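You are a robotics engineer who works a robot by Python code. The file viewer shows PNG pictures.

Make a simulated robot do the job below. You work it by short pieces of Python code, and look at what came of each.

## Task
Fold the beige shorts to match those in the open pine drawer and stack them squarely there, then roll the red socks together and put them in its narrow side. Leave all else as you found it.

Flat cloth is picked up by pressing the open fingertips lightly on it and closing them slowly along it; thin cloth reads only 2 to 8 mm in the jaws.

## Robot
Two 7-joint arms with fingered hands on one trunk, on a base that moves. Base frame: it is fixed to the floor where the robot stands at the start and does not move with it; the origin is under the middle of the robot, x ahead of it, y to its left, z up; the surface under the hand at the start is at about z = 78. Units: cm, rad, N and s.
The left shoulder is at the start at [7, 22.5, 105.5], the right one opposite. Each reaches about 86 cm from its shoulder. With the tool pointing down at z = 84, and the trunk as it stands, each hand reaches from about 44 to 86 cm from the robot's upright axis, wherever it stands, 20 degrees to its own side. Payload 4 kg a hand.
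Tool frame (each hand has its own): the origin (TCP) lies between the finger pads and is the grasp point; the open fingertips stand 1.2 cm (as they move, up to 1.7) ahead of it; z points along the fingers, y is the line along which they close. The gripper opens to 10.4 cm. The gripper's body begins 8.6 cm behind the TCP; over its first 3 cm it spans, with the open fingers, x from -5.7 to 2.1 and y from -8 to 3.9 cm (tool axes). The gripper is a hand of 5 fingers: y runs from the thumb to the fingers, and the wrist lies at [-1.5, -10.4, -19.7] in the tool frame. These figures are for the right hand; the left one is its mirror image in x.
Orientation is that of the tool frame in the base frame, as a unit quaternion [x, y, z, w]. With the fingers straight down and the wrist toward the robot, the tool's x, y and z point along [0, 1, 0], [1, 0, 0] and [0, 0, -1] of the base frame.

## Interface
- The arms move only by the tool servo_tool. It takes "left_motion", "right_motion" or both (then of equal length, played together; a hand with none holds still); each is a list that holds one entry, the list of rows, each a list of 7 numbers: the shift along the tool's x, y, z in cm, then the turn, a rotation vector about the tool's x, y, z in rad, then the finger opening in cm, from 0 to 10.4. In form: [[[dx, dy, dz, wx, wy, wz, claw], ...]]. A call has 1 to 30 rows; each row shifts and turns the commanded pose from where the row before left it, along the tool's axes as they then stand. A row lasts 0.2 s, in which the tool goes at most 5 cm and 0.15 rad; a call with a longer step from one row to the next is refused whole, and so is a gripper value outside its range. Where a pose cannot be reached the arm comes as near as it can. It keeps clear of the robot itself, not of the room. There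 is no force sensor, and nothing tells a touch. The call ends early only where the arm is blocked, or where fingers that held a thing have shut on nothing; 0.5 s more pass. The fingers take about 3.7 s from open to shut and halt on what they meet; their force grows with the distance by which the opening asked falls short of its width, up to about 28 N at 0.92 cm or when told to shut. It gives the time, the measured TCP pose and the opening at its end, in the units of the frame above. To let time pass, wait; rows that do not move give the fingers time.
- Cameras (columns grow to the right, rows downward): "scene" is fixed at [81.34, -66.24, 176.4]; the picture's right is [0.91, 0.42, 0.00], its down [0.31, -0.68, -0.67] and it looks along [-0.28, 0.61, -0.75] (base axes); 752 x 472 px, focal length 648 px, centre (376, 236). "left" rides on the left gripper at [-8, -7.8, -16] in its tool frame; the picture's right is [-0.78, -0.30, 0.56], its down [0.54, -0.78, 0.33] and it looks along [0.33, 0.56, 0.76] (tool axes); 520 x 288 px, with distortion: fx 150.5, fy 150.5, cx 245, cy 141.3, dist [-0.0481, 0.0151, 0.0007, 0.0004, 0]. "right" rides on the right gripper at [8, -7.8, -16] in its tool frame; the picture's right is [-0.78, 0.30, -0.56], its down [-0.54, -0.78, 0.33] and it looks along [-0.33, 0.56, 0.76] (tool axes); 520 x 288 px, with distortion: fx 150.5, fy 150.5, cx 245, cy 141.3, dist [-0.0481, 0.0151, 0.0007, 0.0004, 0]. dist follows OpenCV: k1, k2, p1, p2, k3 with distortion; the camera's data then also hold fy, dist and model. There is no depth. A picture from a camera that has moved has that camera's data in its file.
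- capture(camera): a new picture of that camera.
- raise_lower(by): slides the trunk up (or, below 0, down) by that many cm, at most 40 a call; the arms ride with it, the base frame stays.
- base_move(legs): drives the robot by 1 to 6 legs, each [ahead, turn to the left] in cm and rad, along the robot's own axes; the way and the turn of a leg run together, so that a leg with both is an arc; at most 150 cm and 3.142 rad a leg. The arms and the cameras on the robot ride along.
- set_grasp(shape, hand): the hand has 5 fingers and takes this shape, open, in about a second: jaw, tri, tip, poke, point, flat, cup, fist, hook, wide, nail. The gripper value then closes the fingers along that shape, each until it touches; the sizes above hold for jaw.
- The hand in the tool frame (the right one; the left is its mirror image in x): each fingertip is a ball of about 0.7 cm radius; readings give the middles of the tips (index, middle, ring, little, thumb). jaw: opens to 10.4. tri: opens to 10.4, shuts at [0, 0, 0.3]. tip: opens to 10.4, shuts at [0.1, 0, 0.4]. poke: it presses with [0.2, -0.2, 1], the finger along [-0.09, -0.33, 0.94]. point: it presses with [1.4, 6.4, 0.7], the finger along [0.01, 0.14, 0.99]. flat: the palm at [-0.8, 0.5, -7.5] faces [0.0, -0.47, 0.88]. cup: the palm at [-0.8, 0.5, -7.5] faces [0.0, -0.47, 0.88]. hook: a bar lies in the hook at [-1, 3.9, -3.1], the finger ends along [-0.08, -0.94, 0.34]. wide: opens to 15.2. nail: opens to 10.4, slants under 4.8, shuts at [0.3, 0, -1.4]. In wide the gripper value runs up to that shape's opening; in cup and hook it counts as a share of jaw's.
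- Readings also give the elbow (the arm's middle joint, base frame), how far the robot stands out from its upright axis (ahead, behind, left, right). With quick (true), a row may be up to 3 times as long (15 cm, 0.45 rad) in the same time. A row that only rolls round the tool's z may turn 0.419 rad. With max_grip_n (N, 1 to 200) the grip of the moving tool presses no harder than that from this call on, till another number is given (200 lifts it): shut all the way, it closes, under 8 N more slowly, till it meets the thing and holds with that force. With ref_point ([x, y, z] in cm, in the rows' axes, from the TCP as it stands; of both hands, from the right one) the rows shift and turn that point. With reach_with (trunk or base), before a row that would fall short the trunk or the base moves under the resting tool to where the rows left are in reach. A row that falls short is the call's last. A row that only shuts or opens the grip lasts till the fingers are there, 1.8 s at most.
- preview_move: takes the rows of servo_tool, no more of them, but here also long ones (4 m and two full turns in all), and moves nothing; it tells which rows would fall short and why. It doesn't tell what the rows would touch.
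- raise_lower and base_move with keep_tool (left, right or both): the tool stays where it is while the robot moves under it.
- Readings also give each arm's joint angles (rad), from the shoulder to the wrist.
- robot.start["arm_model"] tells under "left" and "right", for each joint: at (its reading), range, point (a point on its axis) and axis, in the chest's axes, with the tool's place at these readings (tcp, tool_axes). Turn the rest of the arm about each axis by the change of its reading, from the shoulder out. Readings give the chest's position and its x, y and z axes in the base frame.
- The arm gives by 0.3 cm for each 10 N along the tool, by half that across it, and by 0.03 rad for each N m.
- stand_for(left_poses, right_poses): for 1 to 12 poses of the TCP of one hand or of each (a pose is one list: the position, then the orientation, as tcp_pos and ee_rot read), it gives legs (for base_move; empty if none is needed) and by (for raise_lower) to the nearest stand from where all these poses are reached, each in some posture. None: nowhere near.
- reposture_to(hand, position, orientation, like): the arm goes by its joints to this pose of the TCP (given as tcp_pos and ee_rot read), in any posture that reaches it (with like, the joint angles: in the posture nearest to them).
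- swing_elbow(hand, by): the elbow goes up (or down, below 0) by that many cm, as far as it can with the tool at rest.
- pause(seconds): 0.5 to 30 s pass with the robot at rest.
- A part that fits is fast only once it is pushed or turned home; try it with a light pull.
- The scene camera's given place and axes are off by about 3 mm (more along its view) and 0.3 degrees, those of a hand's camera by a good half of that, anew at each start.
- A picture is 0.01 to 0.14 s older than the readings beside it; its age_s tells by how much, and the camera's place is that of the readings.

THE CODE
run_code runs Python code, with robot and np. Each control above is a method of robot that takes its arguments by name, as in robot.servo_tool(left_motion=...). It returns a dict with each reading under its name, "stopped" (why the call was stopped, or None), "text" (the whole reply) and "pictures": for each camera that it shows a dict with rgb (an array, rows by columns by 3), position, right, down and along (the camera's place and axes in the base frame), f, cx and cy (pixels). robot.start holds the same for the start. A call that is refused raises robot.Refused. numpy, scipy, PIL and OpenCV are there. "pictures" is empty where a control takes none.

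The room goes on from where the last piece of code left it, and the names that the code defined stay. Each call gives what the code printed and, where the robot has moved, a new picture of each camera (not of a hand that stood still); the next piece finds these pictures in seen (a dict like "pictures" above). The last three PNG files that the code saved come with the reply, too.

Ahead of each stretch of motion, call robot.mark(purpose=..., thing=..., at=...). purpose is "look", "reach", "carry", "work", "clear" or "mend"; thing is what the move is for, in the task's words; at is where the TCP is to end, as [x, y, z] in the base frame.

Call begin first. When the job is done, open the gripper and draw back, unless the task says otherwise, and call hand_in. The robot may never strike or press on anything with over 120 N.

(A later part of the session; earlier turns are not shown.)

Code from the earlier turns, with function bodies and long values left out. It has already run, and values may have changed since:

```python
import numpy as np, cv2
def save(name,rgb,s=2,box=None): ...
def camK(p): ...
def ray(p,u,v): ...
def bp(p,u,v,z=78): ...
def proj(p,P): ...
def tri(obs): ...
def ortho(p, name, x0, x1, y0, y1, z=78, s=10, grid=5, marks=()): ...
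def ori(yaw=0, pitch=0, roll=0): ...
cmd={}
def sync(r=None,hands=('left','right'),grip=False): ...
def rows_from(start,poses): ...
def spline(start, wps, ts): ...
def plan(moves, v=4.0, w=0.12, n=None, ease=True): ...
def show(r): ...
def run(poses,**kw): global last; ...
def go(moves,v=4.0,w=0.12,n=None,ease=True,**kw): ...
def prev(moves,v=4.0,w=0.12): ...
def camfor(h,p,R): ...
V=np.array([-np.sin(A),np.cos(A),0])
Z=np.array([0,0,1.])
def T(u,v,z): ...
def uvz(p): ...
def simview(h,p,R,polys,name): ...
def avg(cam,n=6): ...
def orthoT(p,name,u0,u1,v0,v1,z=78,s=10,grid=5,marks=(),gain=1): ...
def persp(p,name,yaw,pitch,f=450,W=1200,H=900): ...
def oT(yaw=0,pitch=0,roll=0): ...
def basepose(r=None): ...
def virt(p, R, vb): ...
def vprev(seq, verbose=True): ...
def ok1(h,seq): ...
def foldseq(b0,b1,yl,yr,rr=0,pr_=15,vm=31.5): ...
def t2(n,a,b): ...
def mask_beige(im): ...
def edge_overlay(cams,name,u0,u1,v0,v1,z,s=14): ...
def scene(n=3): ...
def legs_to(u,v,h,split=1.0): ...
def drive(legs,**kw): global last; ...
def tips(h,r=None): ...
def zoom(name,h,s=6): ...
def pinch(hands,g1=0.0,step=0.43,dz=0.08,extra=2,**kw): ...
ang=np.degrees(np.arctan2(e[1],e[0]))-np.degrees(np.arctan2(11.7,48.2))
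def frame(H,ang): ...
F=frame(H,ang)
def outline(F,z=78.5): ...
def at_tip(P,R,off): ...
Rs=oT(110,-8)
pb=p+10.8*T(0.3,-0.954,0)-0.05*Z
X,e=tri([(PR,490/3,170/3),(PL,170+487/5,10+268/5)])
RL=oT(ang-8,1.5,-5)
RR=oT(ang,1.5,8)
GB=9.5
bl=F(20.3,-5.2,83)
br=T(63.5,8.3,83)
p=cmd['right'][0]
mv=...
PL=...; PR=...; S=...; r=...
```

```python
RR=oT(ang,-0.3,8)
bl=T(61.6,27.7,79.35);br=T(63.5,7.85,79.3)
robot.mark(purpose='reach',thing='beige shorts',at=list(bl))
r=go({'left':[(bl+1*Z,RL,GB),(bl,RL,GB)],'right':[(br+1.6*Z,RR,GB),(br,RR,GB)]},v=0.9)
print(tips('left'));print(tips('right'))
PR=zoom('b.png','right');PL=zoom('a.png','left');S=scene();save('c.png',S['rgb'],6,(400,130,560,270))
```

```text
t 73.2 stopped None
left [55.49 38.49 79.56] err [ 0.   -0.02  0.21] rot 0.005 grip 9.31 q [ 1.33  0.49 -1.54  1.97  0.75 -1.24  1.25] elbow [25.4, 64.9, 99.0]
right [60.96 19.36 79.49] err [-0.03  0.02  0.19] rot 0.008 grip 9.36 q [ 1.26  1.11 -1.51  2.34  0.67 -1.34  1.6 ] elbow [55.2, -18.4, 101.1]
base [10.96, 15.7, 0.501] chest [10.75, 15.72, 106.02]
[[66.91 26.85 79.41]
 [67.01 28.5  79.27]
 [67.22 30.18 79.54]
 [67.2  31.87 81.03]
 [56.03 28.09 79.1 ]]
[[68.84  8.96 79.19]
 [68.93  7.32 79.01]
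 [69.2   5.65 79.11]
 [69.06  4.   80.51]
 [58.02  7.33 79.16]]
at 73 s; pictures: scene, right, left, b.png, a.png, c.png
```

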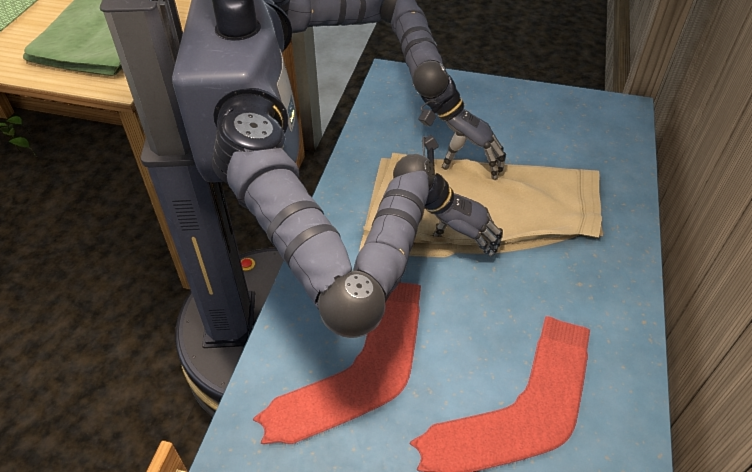

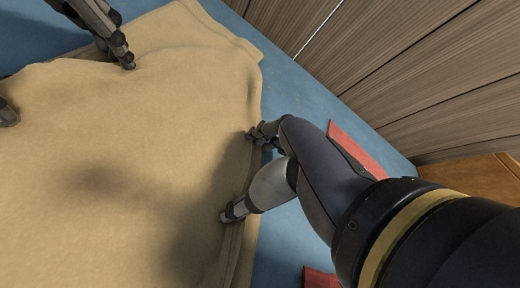

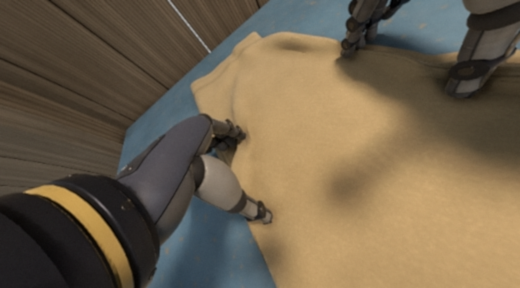

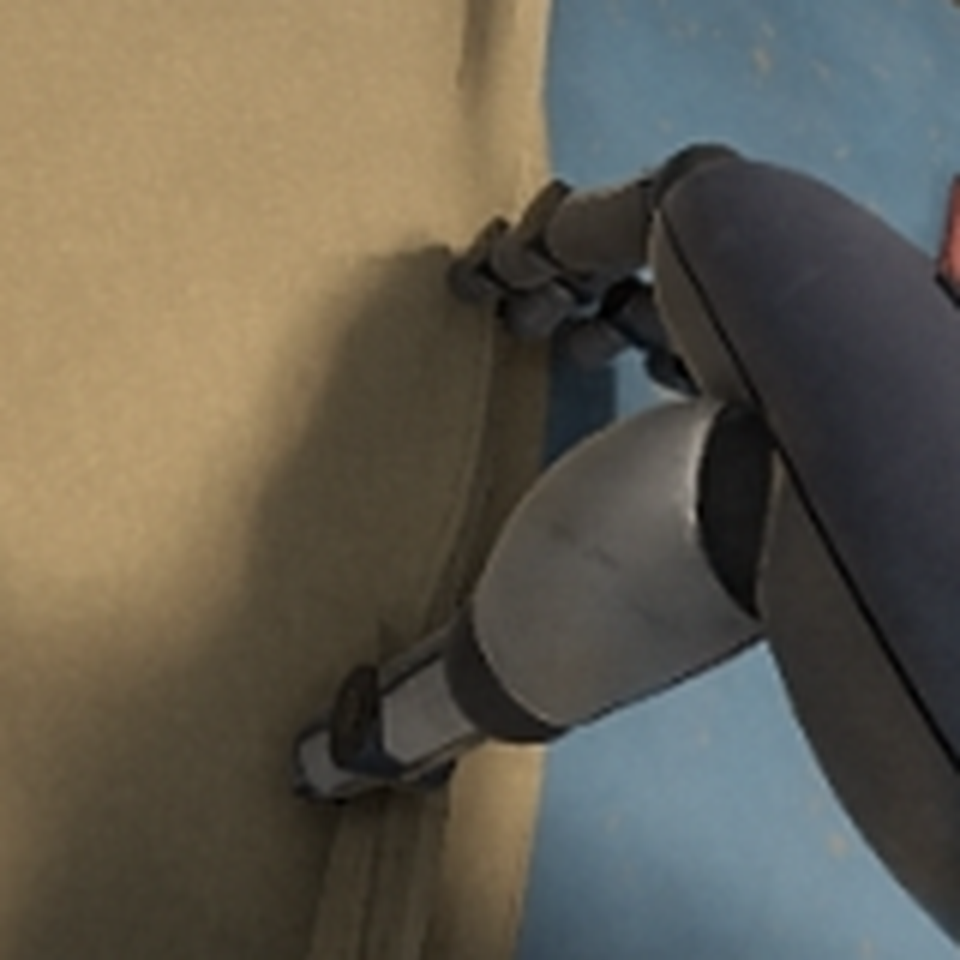

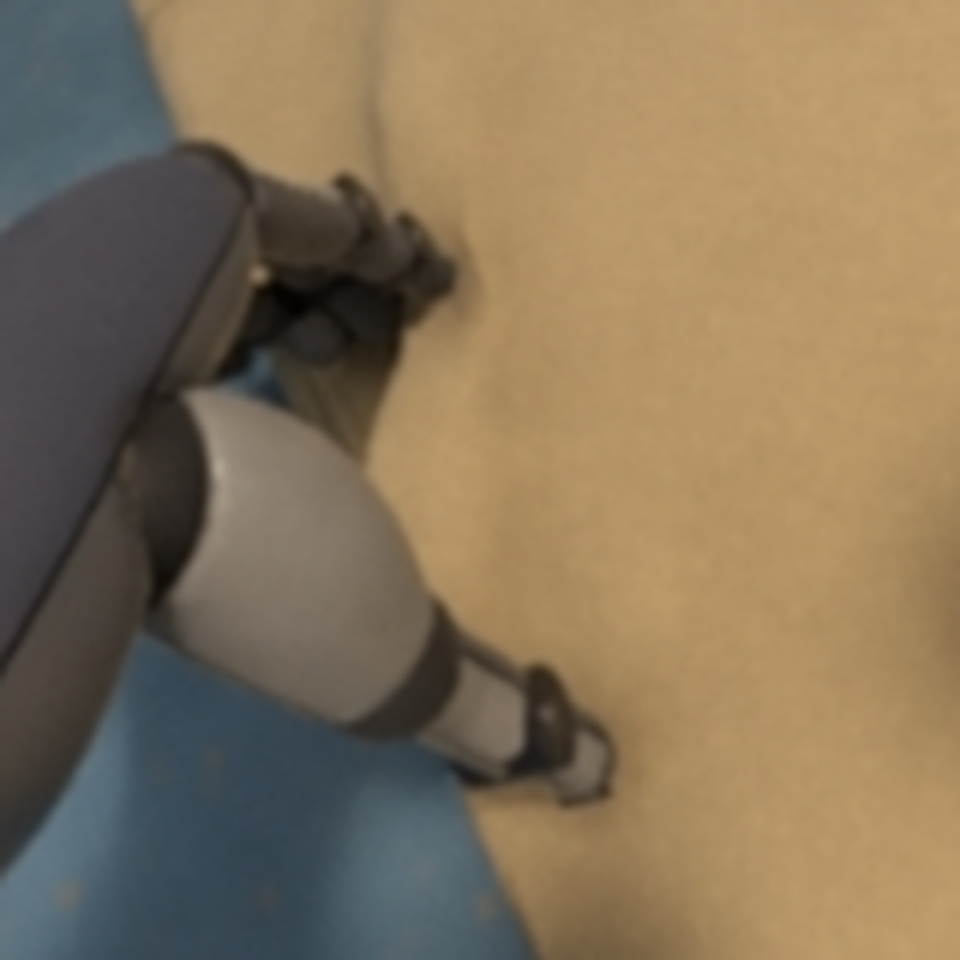

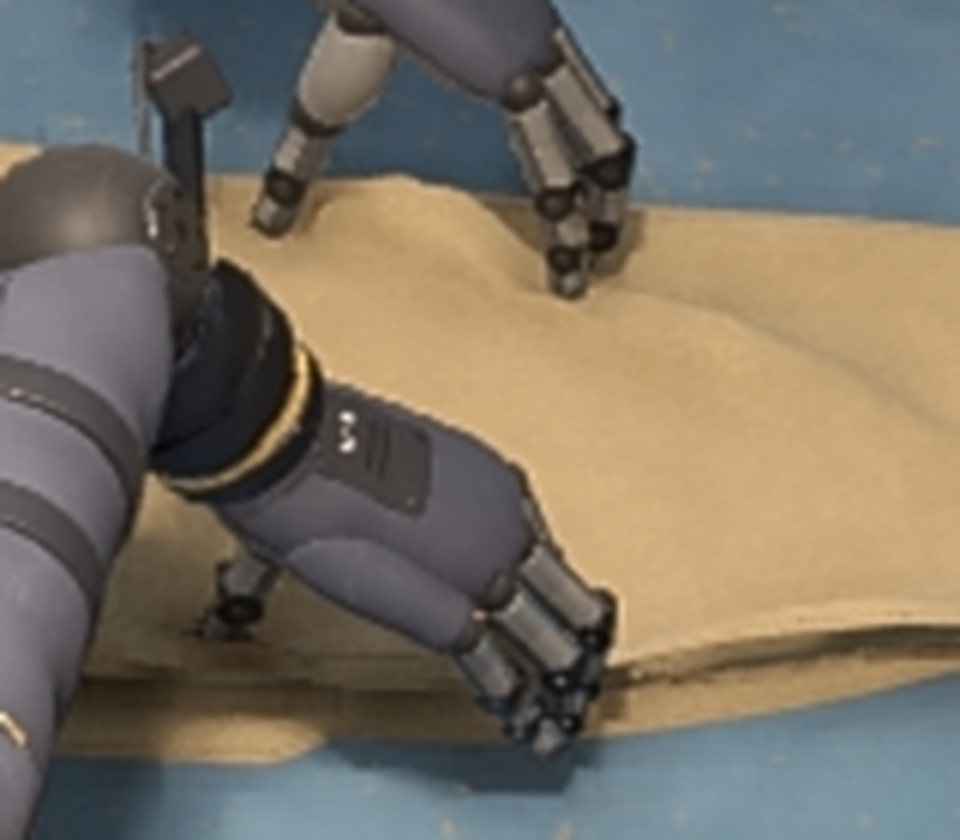

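```python
robot.mark(purpose='work',thing='beige shorts',at=list(bl))
r=pinch(['left','right'],step=0.42,dz=0.0)
print(tips('left'));print(tips('right'))
PR=avg('right',2);PL=avg('left',2);S=scene();save('c.png',S['rgb'],5,(370,110,630,280));save('b.png',PR['rgb'],3);save('a.png',PL['rgb'],3)
```

```text
t 86.6 stopped None
left [55.47 38.56 79.61] err [-0.02  0.05  0.26] rot 0.008 grip 1.15 q [ 1.33  0.49 -1.54  1.98  0.74 -1.23  1.25] elbow [25.3, 64.9, 99.0]
right [60.93 19.45 79.55] err [-0.06  0.11  0.25] rot 0.009 grip 0.79 q [ 1.26  1.11 -1.51  2.34  0.68 -1.33  1.59] elbow [55.1, -18.4, 101.1]
base [10.96, 15.7, 0.501] chest [10.72, 15.75, 106.01]
[[62.9  26.91 79.41]
 [63.14 28.74 79.16]
 [62.73 30.44 79.37]
 [62.88 32.13 80.42]
 [60.93 27.6  79.47]]
[[64.78  8.38 79.15]
 [64.77  6.95 78.89]
 [64.5   5.28 79.16]
 [64.76  3.64 80.22]
 [63.    7.95 79.46]]
at 87 s; pictures: scene, right, left, c.png, b.png, a.png
```

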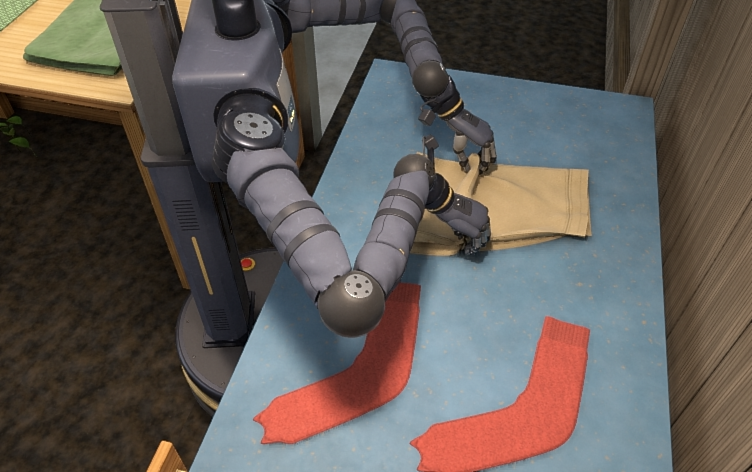

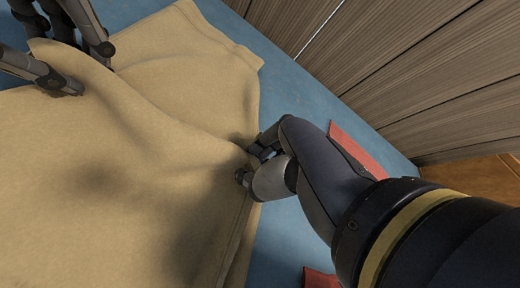

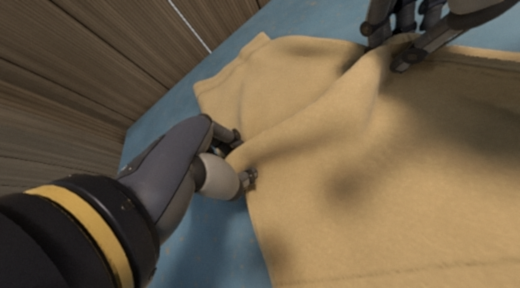

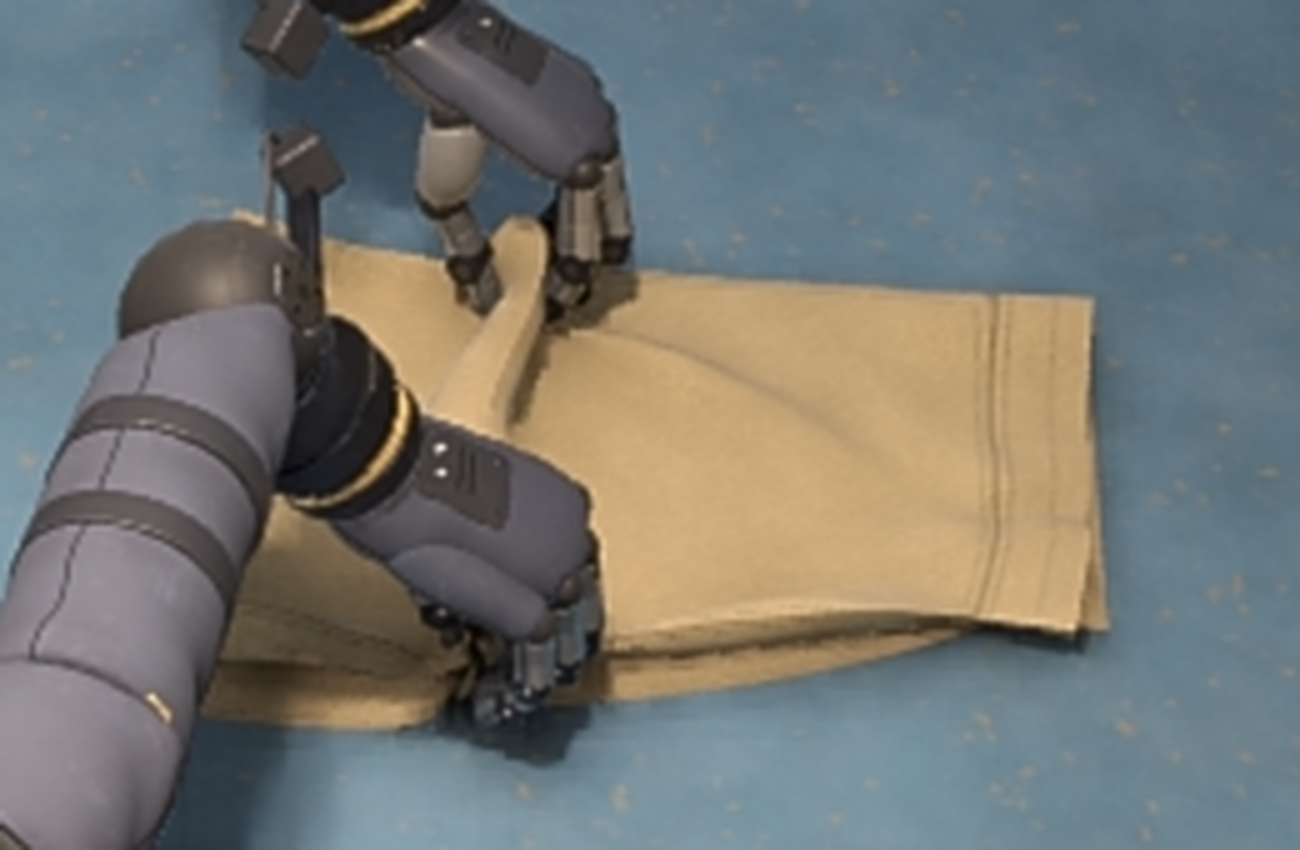

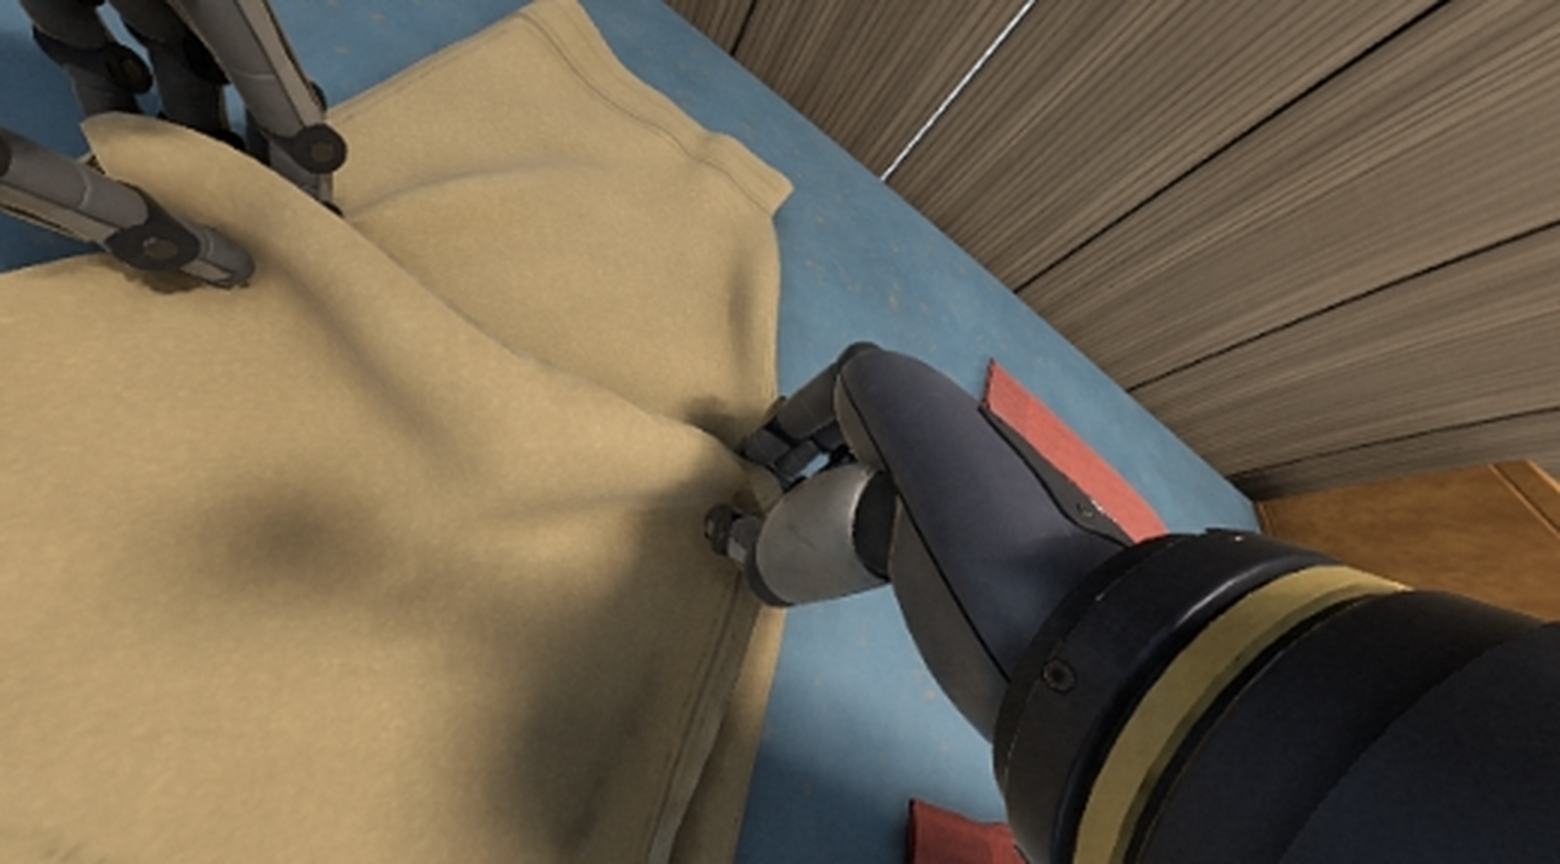

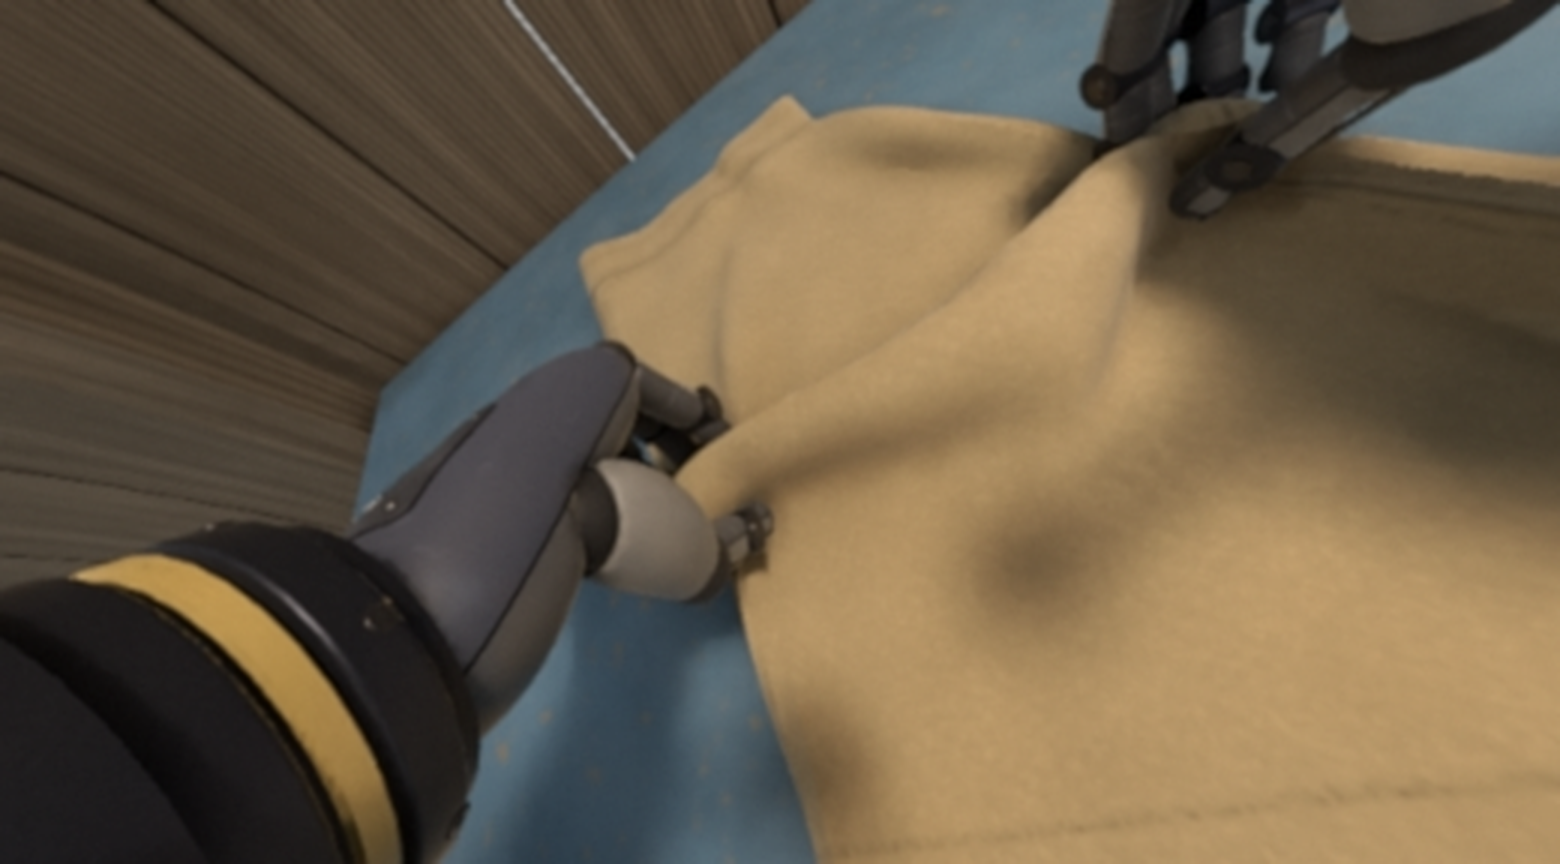

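```python
robot.mark(purpose='carry',thing='beige shorts',at=list(bl+8*Z))
r=go({'left':[(cmd['left'][0]+7.5*Z,RL,0)],'right':[(cmd['right'][0]+7.5*Z,RR,0)]},v=1.3)
print(tips('left'));print(tips('right'))
PR=avg('right',2);PL=avg('left',2);S=scene();save('c.png',S['rgb'],5,(370,110,630,280));save('b.png',PR['rgb'],3);save('a.png',PL['rgb'],3)
```

```text
t 88.5 stopped None
left [55.54 38.53 86.86] err [0.05 0.02 0.01] rot 0.002 grip 0.74 q [ 1.45  0.49 -1.44  2.    0.92 -1.34  1.21] elbow [26.0, 65.2, 102.8]
right [60.95 19.31 86.8 ] err [-0.04 -0.03  0.  ] rot 0.002 grip 0.74 q [ 1.44  1.12 -1.41  2.37  0.93 -1.45  1.53] elbow [55.5, -18.4, 104.1]
base [10.96, 15.7, 0.501] chest [10.84, 15.73, 105.98]
[[62.93 26.71 86.55]
 [62.99 28.8  86.42]
 [62.68 30.32 86.49]
 [62.75 31.91 87.67]
 [61.16 27.44 86.74]]
[[64.77  8.23 86.39]
 [64.77  6.81 86.14]
 [64.42  5.19 86.26]
 [64.69  3.49 87.43]
 [62.99  7.81 86.72]]
at 89 s; pictures: scene, right, left, c.png, b.png, a.png
```

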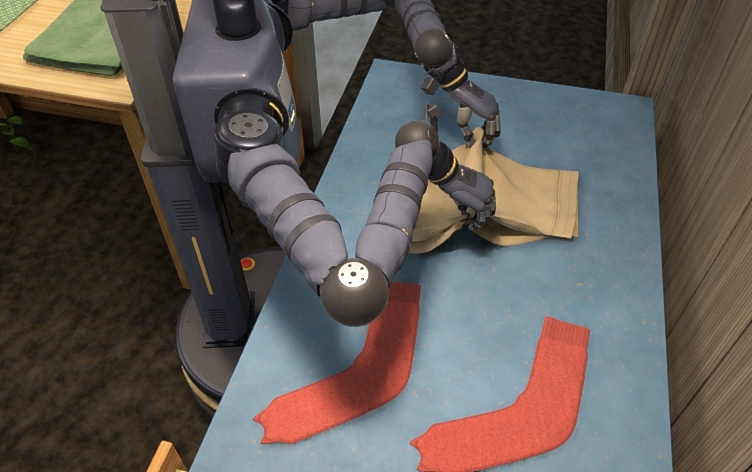

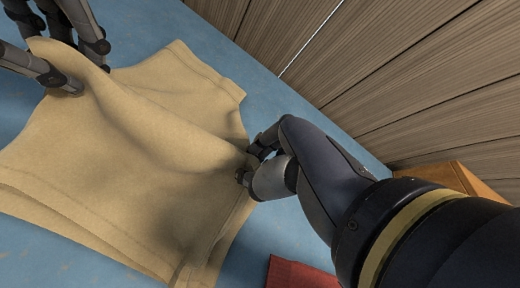

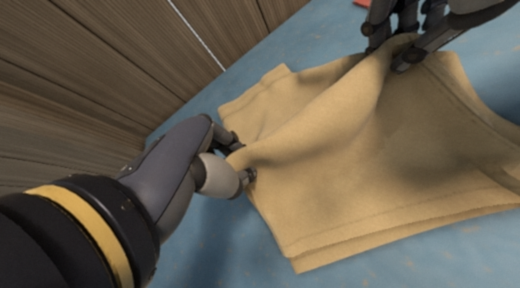

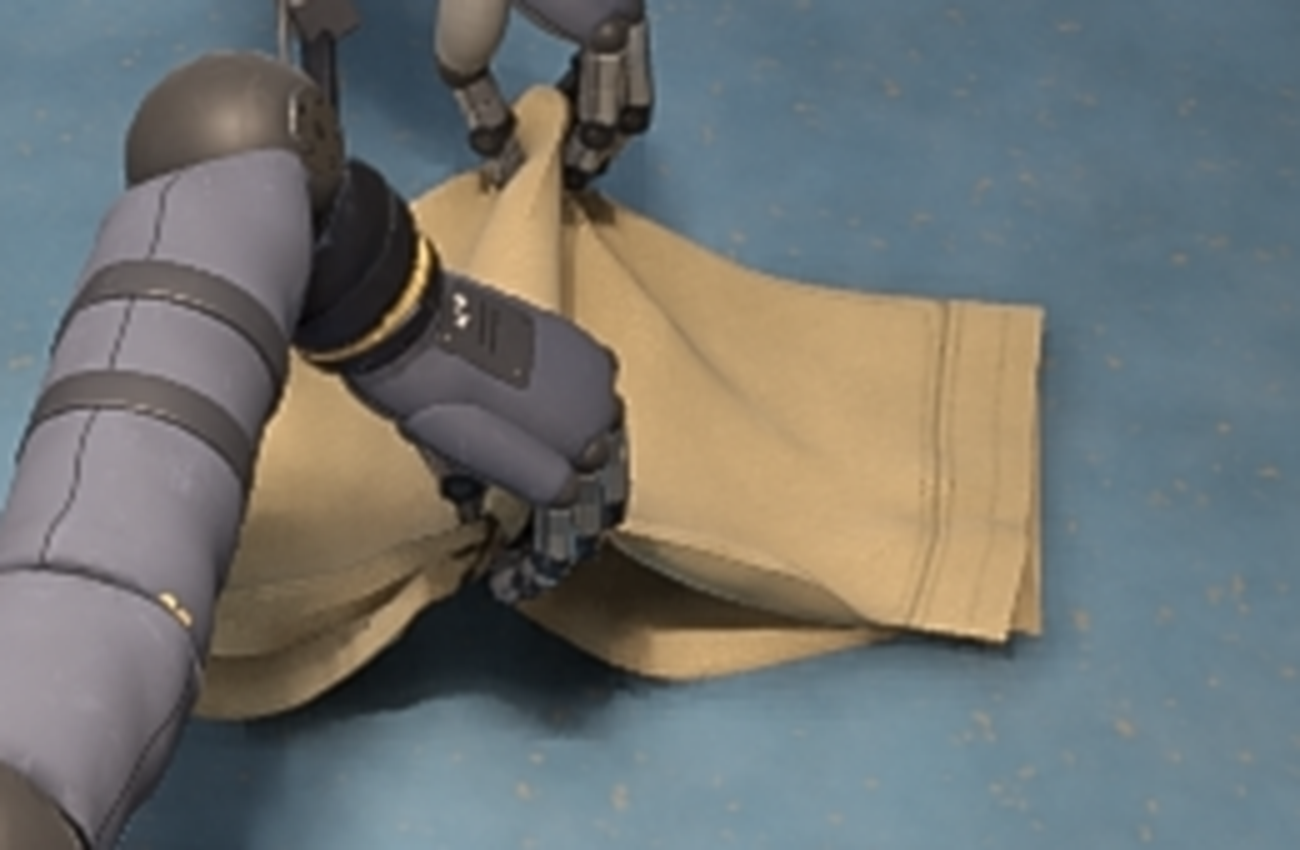

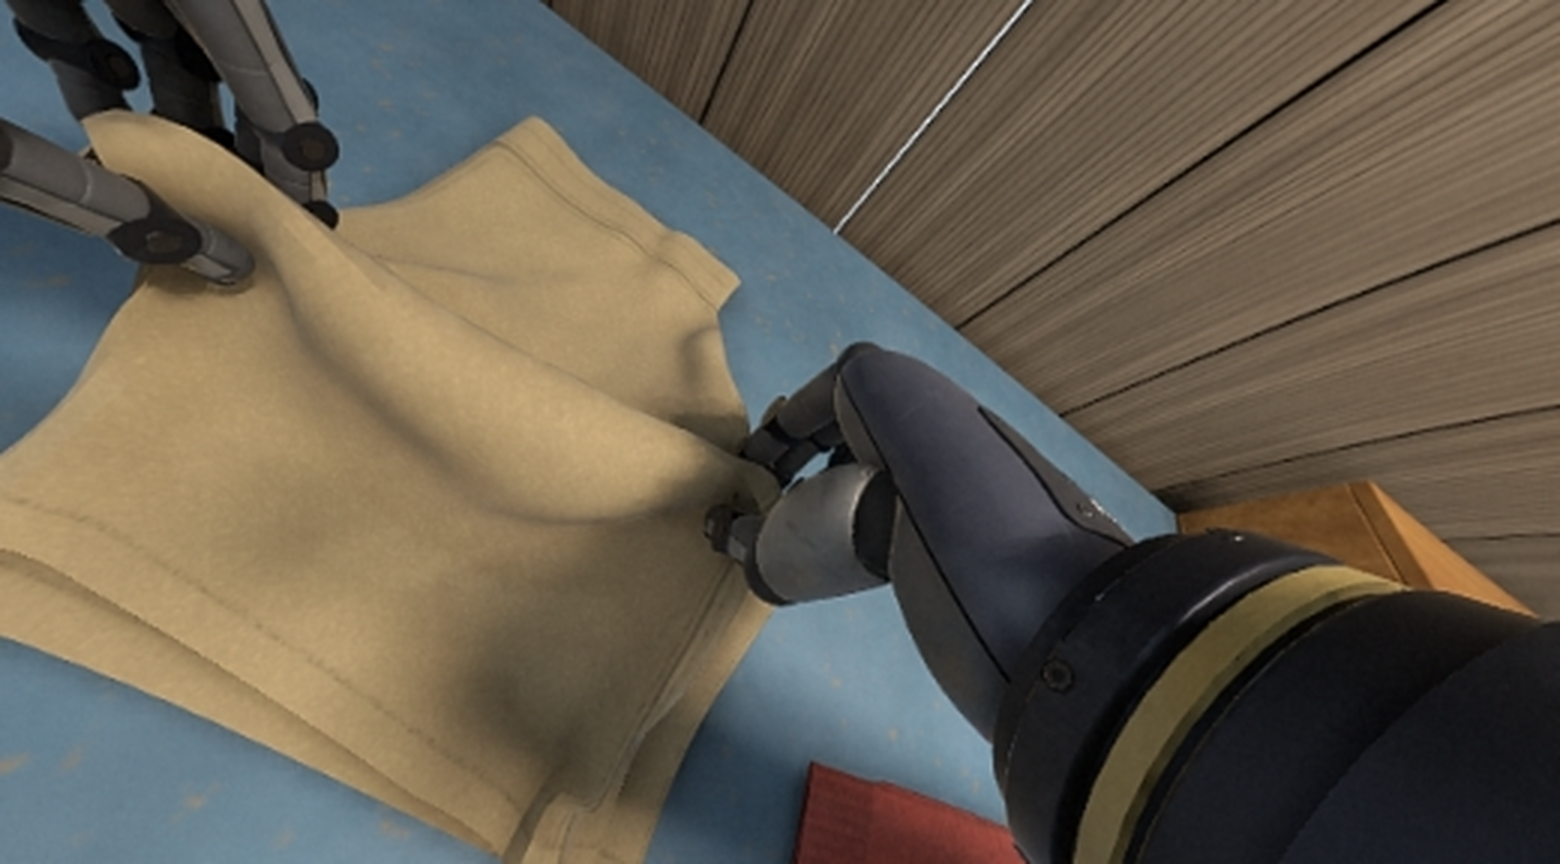

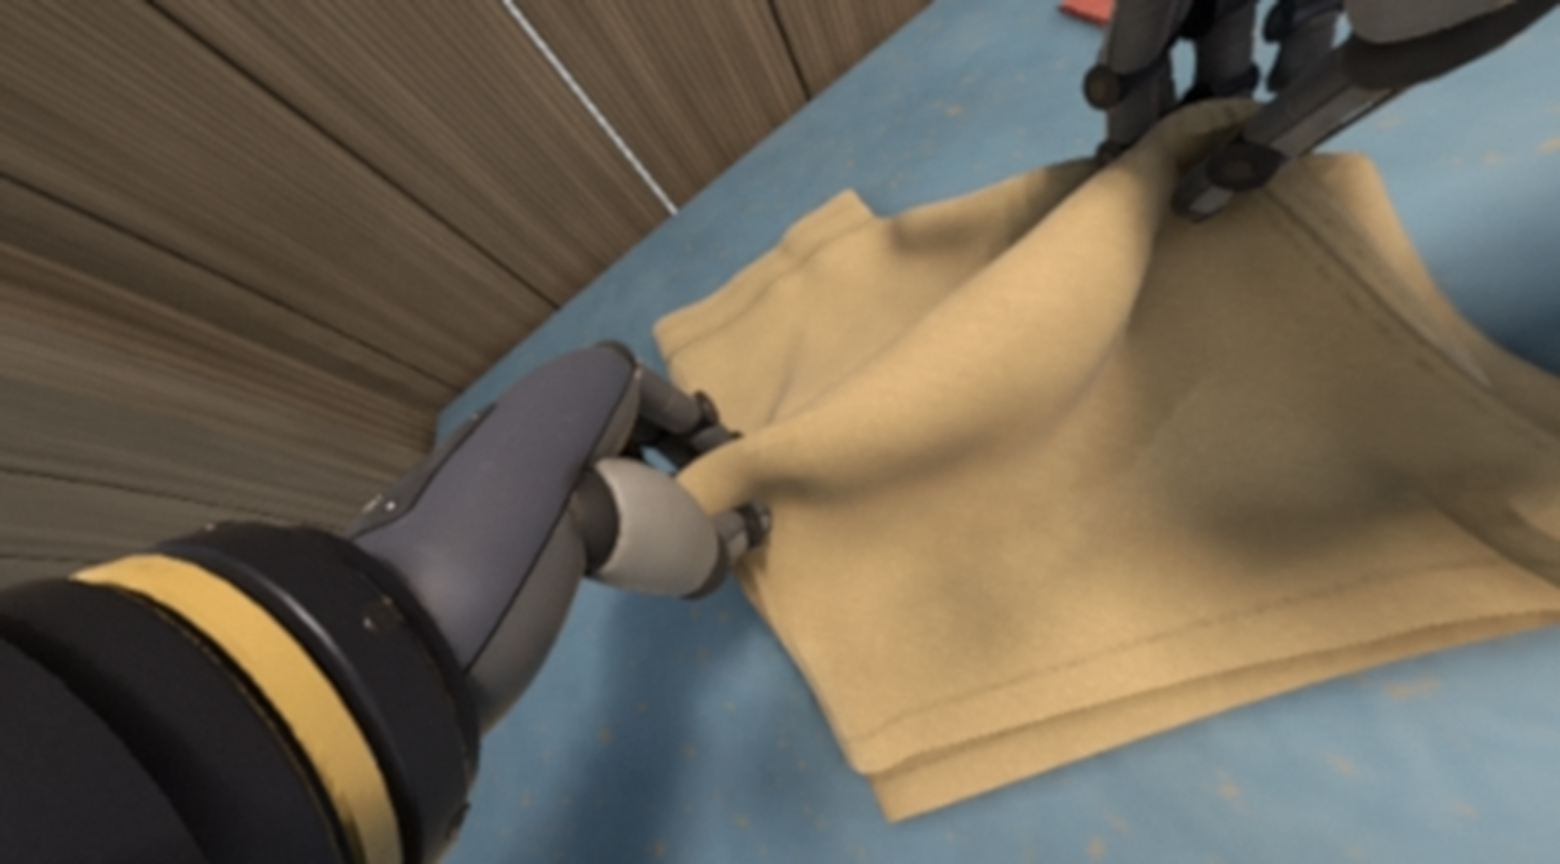

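```python
print(uvz(cmd['left'][0]),uvz(cmd['right'][0]))
dv=uvz(cmd['right'][0])-uvz(cmd['left'][0]);print(np.linalg.norm(dv[:2]),np.degrees(np.arctan2(dv[0],-dv[1])))
def RLd(p):return oT(-8,p,-5)
def RRd(p):return oT(0,p-1.8,8)
def drape(b,dt):
    b0=basepose()
    seq=[(b0,{'left':(T(61.6,27.9,121-dt),oT(ang-8,12,-5)),'right':(T(63.5,7.65,121-dt),oT(ang,10.2,8))})]
    for u,z,p in[(60,121,12),(63,107,10),(52,96,3),(41.3,84.5,-8),(36.5,84,-25),(40,100,-20)]:
        seq.append((b,{'left':(T(u,-59.8,z-dt),RLd(p)),'right':(T(u,-80.1,z-dt),RRd(p))}))
    return seq
for b in[(12,-33,-40),(10,-38,-38),(8,-42,-33),(6,-46,-30)]:
    for dt in(8,15):
        print('--',b,dt);vprev(drape(b,dt))
```

```text
[61.6  27.7  86.85] [63.5   7.85 86.8 ]
19.940724660854226 5.467573573948904
-- (12, -33, -40) 8
every row is in reach
-- (12, -33, -40) 15
every row is in reach
-- (10, -38, -38) 8
every row is in reach
-- (10, -38, -38) 15
every row is in reach
-- (8, -42, -33) 8
every row is in reach
-- (8, -42, -33) 15
every row is in reach
-- (6, -46, -30) 8
every row is in reach
-- (6, -46, -30) 15
every row is in reach
at 89 s; pictures: scene
```

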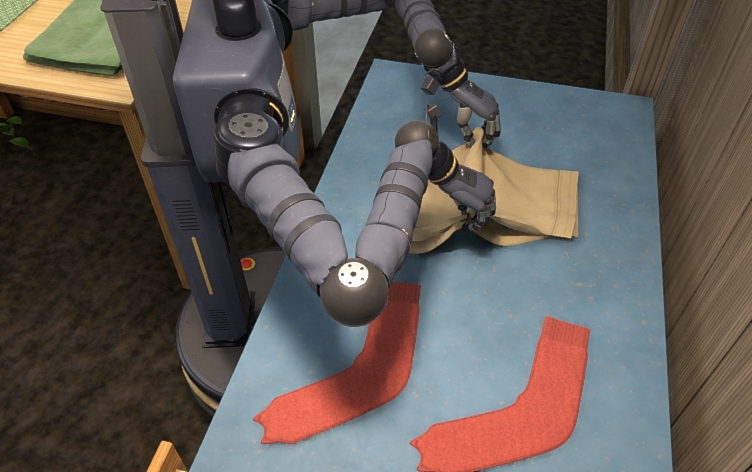

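```python
mv={'left':[(T(61.6,27.9,109),oT(ang-8,10,-5),0)],'right':[(T(63.5,7.65,108.95),oT(ang,8.2,8),0)]}
r=prev(mv,v=2.5)
robot.mark(purpose='carry',thing='beige shorts',at=list(T(61.6,27.9,121)))
r=go(mv,v=2.5)
H1={k:avg(k,2) for k in('left','right')};H1['scene']=scene()
r=robot.raise_lower(by=12);last=r;sync(r);show(r)
PR=avg('right',2);PL=avg('left',2);S=scene();save('c.png',S['rgb'],4,(370,0,670,280));save('b.png',PR['rgb'],3);save('a.png',H1['scene']['rgb'],4,(370,0,670,280))
```

```text
11 every row is in reach
left fingertips at the last pose, as now bent (base frame): [[56.8, 38.4, 108.9], [56.5, 40.0, 108.8], [55.9, 41.5, 108.8], [55.5, 43.0, 110.0], [55.1, 38.5, 108.9]]
right fingertips at the last pose, as now bent (base frame): [[62.2, 19.6, 108.8], [62.5, 18.3, 108.6], [62.4, 16.6, 108.6], [62.7, 14.9, 109.7], [60.5, 19.0, 108.8]]
t 91.8 stopped None
left [ 55.52  38.67 109.05] err [ 0.07 -0.04  0.05] rot 0.004 grip 0.7 q [ 1.82  0.45 -1.19  1.89  1.25 -1.53  1.11] elbow [26.2, 63.9, 114.3]
right [ 60.89  19.15 109.  ] err [-0.14  0.    0.05] rot 0.006 grip 0.72 q [ 1.89  0.98 -1.14  2.2   1.36 -1.8   1.4 ] elbow [56.5, -15.2, 113.1]
base [10.96, 15.7, 0.501] chest [10.85, 15.75, 105.97]
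t 94.4 stopped None
left [ 55.48  38.61 121.  ] err [0. 0. 0.] rot 0.000 grip 0.7 q [ 1.83  0.45 -1.19  1.89  1.25 -1.53  1.11] elbow [26.1, 63.9, 126.4]
right [ 61.02  19.13 120.92] err [0. 0. 0.] rot 0.000 grip 0.72 q [ 1.89  0.99 -1.14  2.21  1.35 -1.79  1.39] elbow [56.5, -15.4, 124.9]
base [10.96, 15.7, 0.501] chest [10.88, 15.75, 117.89]
at 95 s; pictures: scene, right, left, c.png, b.png, a.png
```

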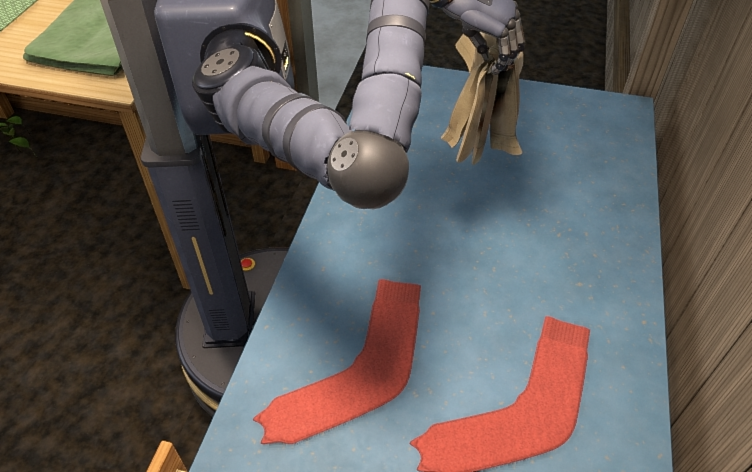

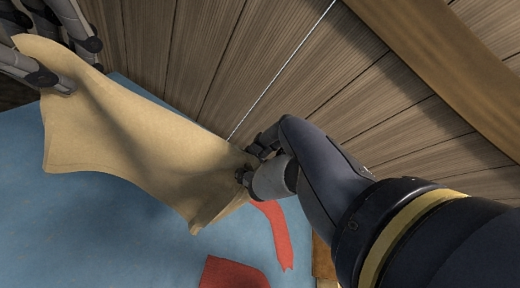

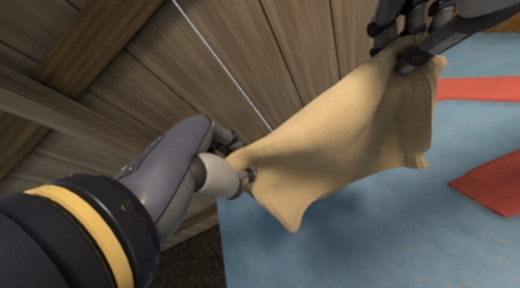

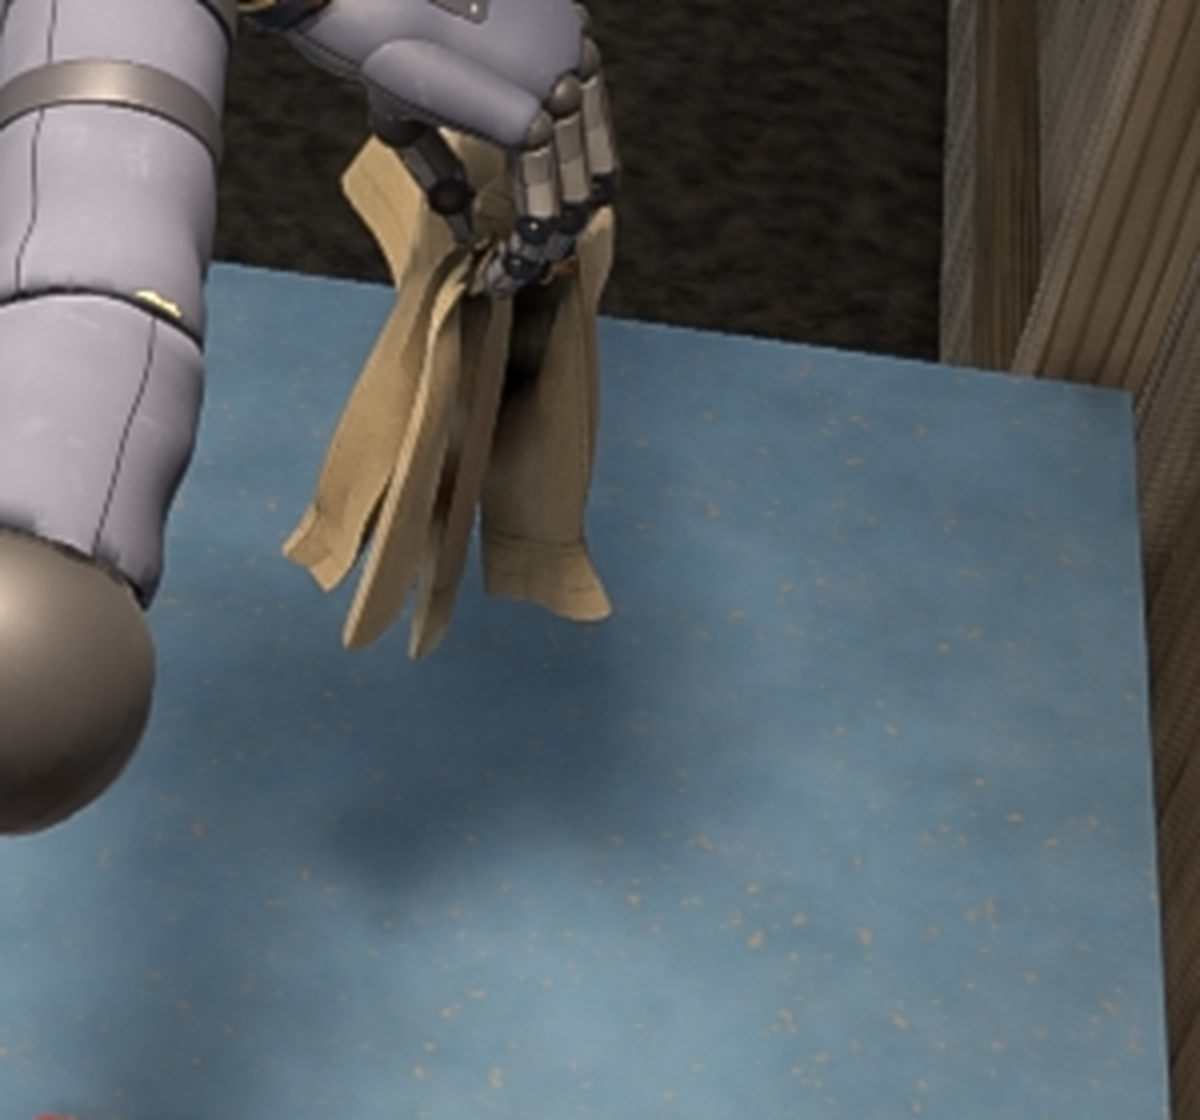

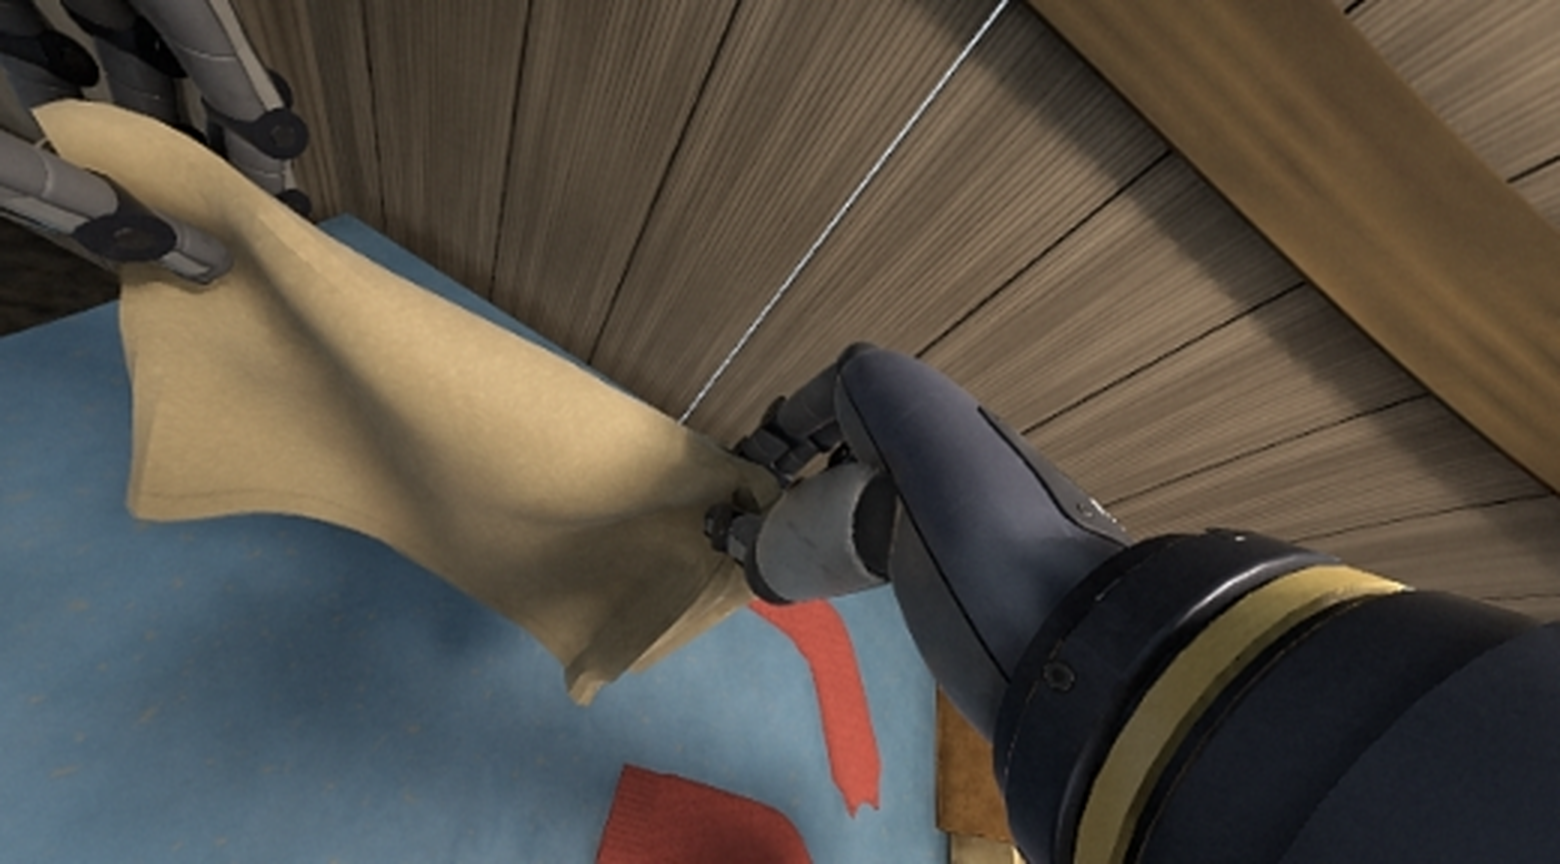

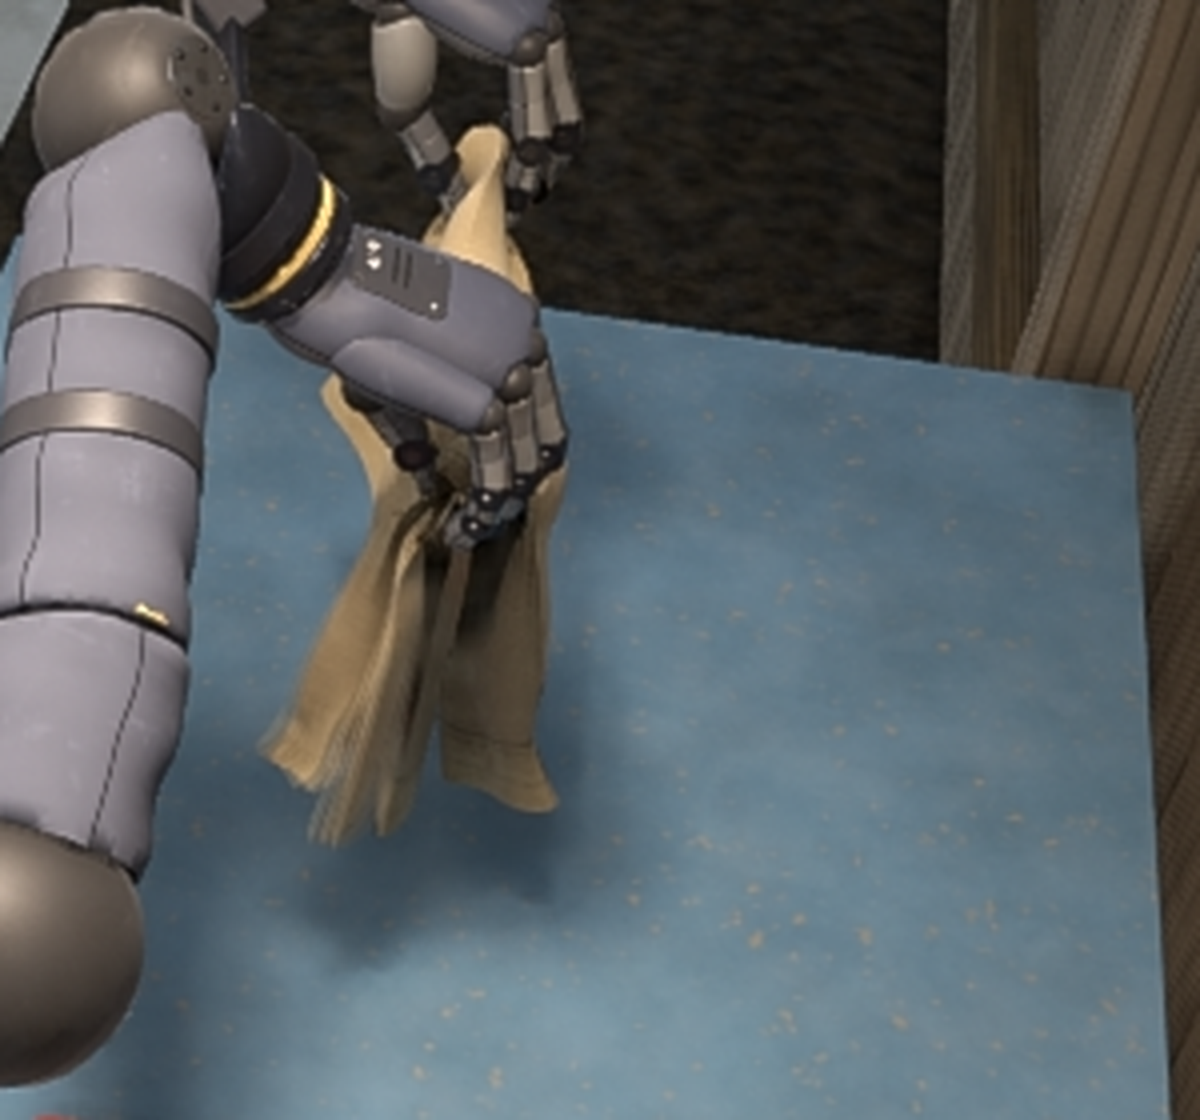

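```python
Sa=dict(H1['scene']);Sa['position']=Sa['position']+11.94*Z
for n,a,b in[('top waist',(556,806),(610,612)),('bottom waist',(385,836),(417,659)),('bottom hem',(330,845),(349,648)),('top hem',(310,790),(328,590)),('top hem inner',(328,385),(343,182))]:
    X,e=tri([(Sa,370+a[0]/4,a[1]/4),(S,370+b[0]/4,b[1]/4)]);print(n,uvz(X),e)
X,e=tri([(PR,130/3,510/3),(PL,293,232)]);print('hem inner',uvz(X),e)
X,e=tri([(PR,585/3,706/3),(PL,424,168)]);print('hem outer',uvz(X),e)
print(uvz(cmd['left'][0]),uvz(cmd['right'][0]))
u0,v0,h0=basepose()
def simlegs(legs):
    u,v,h=basepose();h=np.radians(h);out=[]
    for a,t in legs:
        c=a*np.sinc(t/2/np.pi);u+=c*np.cos(h+t/2);v+=c*np.sin(h+t/2);h+=t;out.append((u,v,np.degrees(h)))
    return np.array(out)
lg=[[0,float(np.radians(-96-h0))],[38.5,0],[10,float(np.radians(56))]]
print(simlegs(lg))
```

```text
top waist [ 70.87   7.76 103.09] [0.25, 0.25]
bottom waist [62.99 12.16 94.79] [0.13, 0.13]
bottom hem [ 60.77   2.79 103.07] [0.12, 0.12]
top hem [ 59.4    4.93 104.21] [0.11, 0.11]
top hem inner [ 55.42  31.96 106.89] [0.16, 0.16]
hem inner [ 55.5   28.71 109.02] [0.07, 0.07]
hem outer [ 57.3    5.85 102.39] [0.04, 0.04]
[ 61.61  27.8  121.  ] [ 63.49   7.63 120.92]
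[[ 13.65  13.43 -96.  ]
 [  9.62 -24.86 -96.  ]
 [ 13.22 -33.77 -40.  ]]
at 95 s; pictures: none, as the robot has not moved
```

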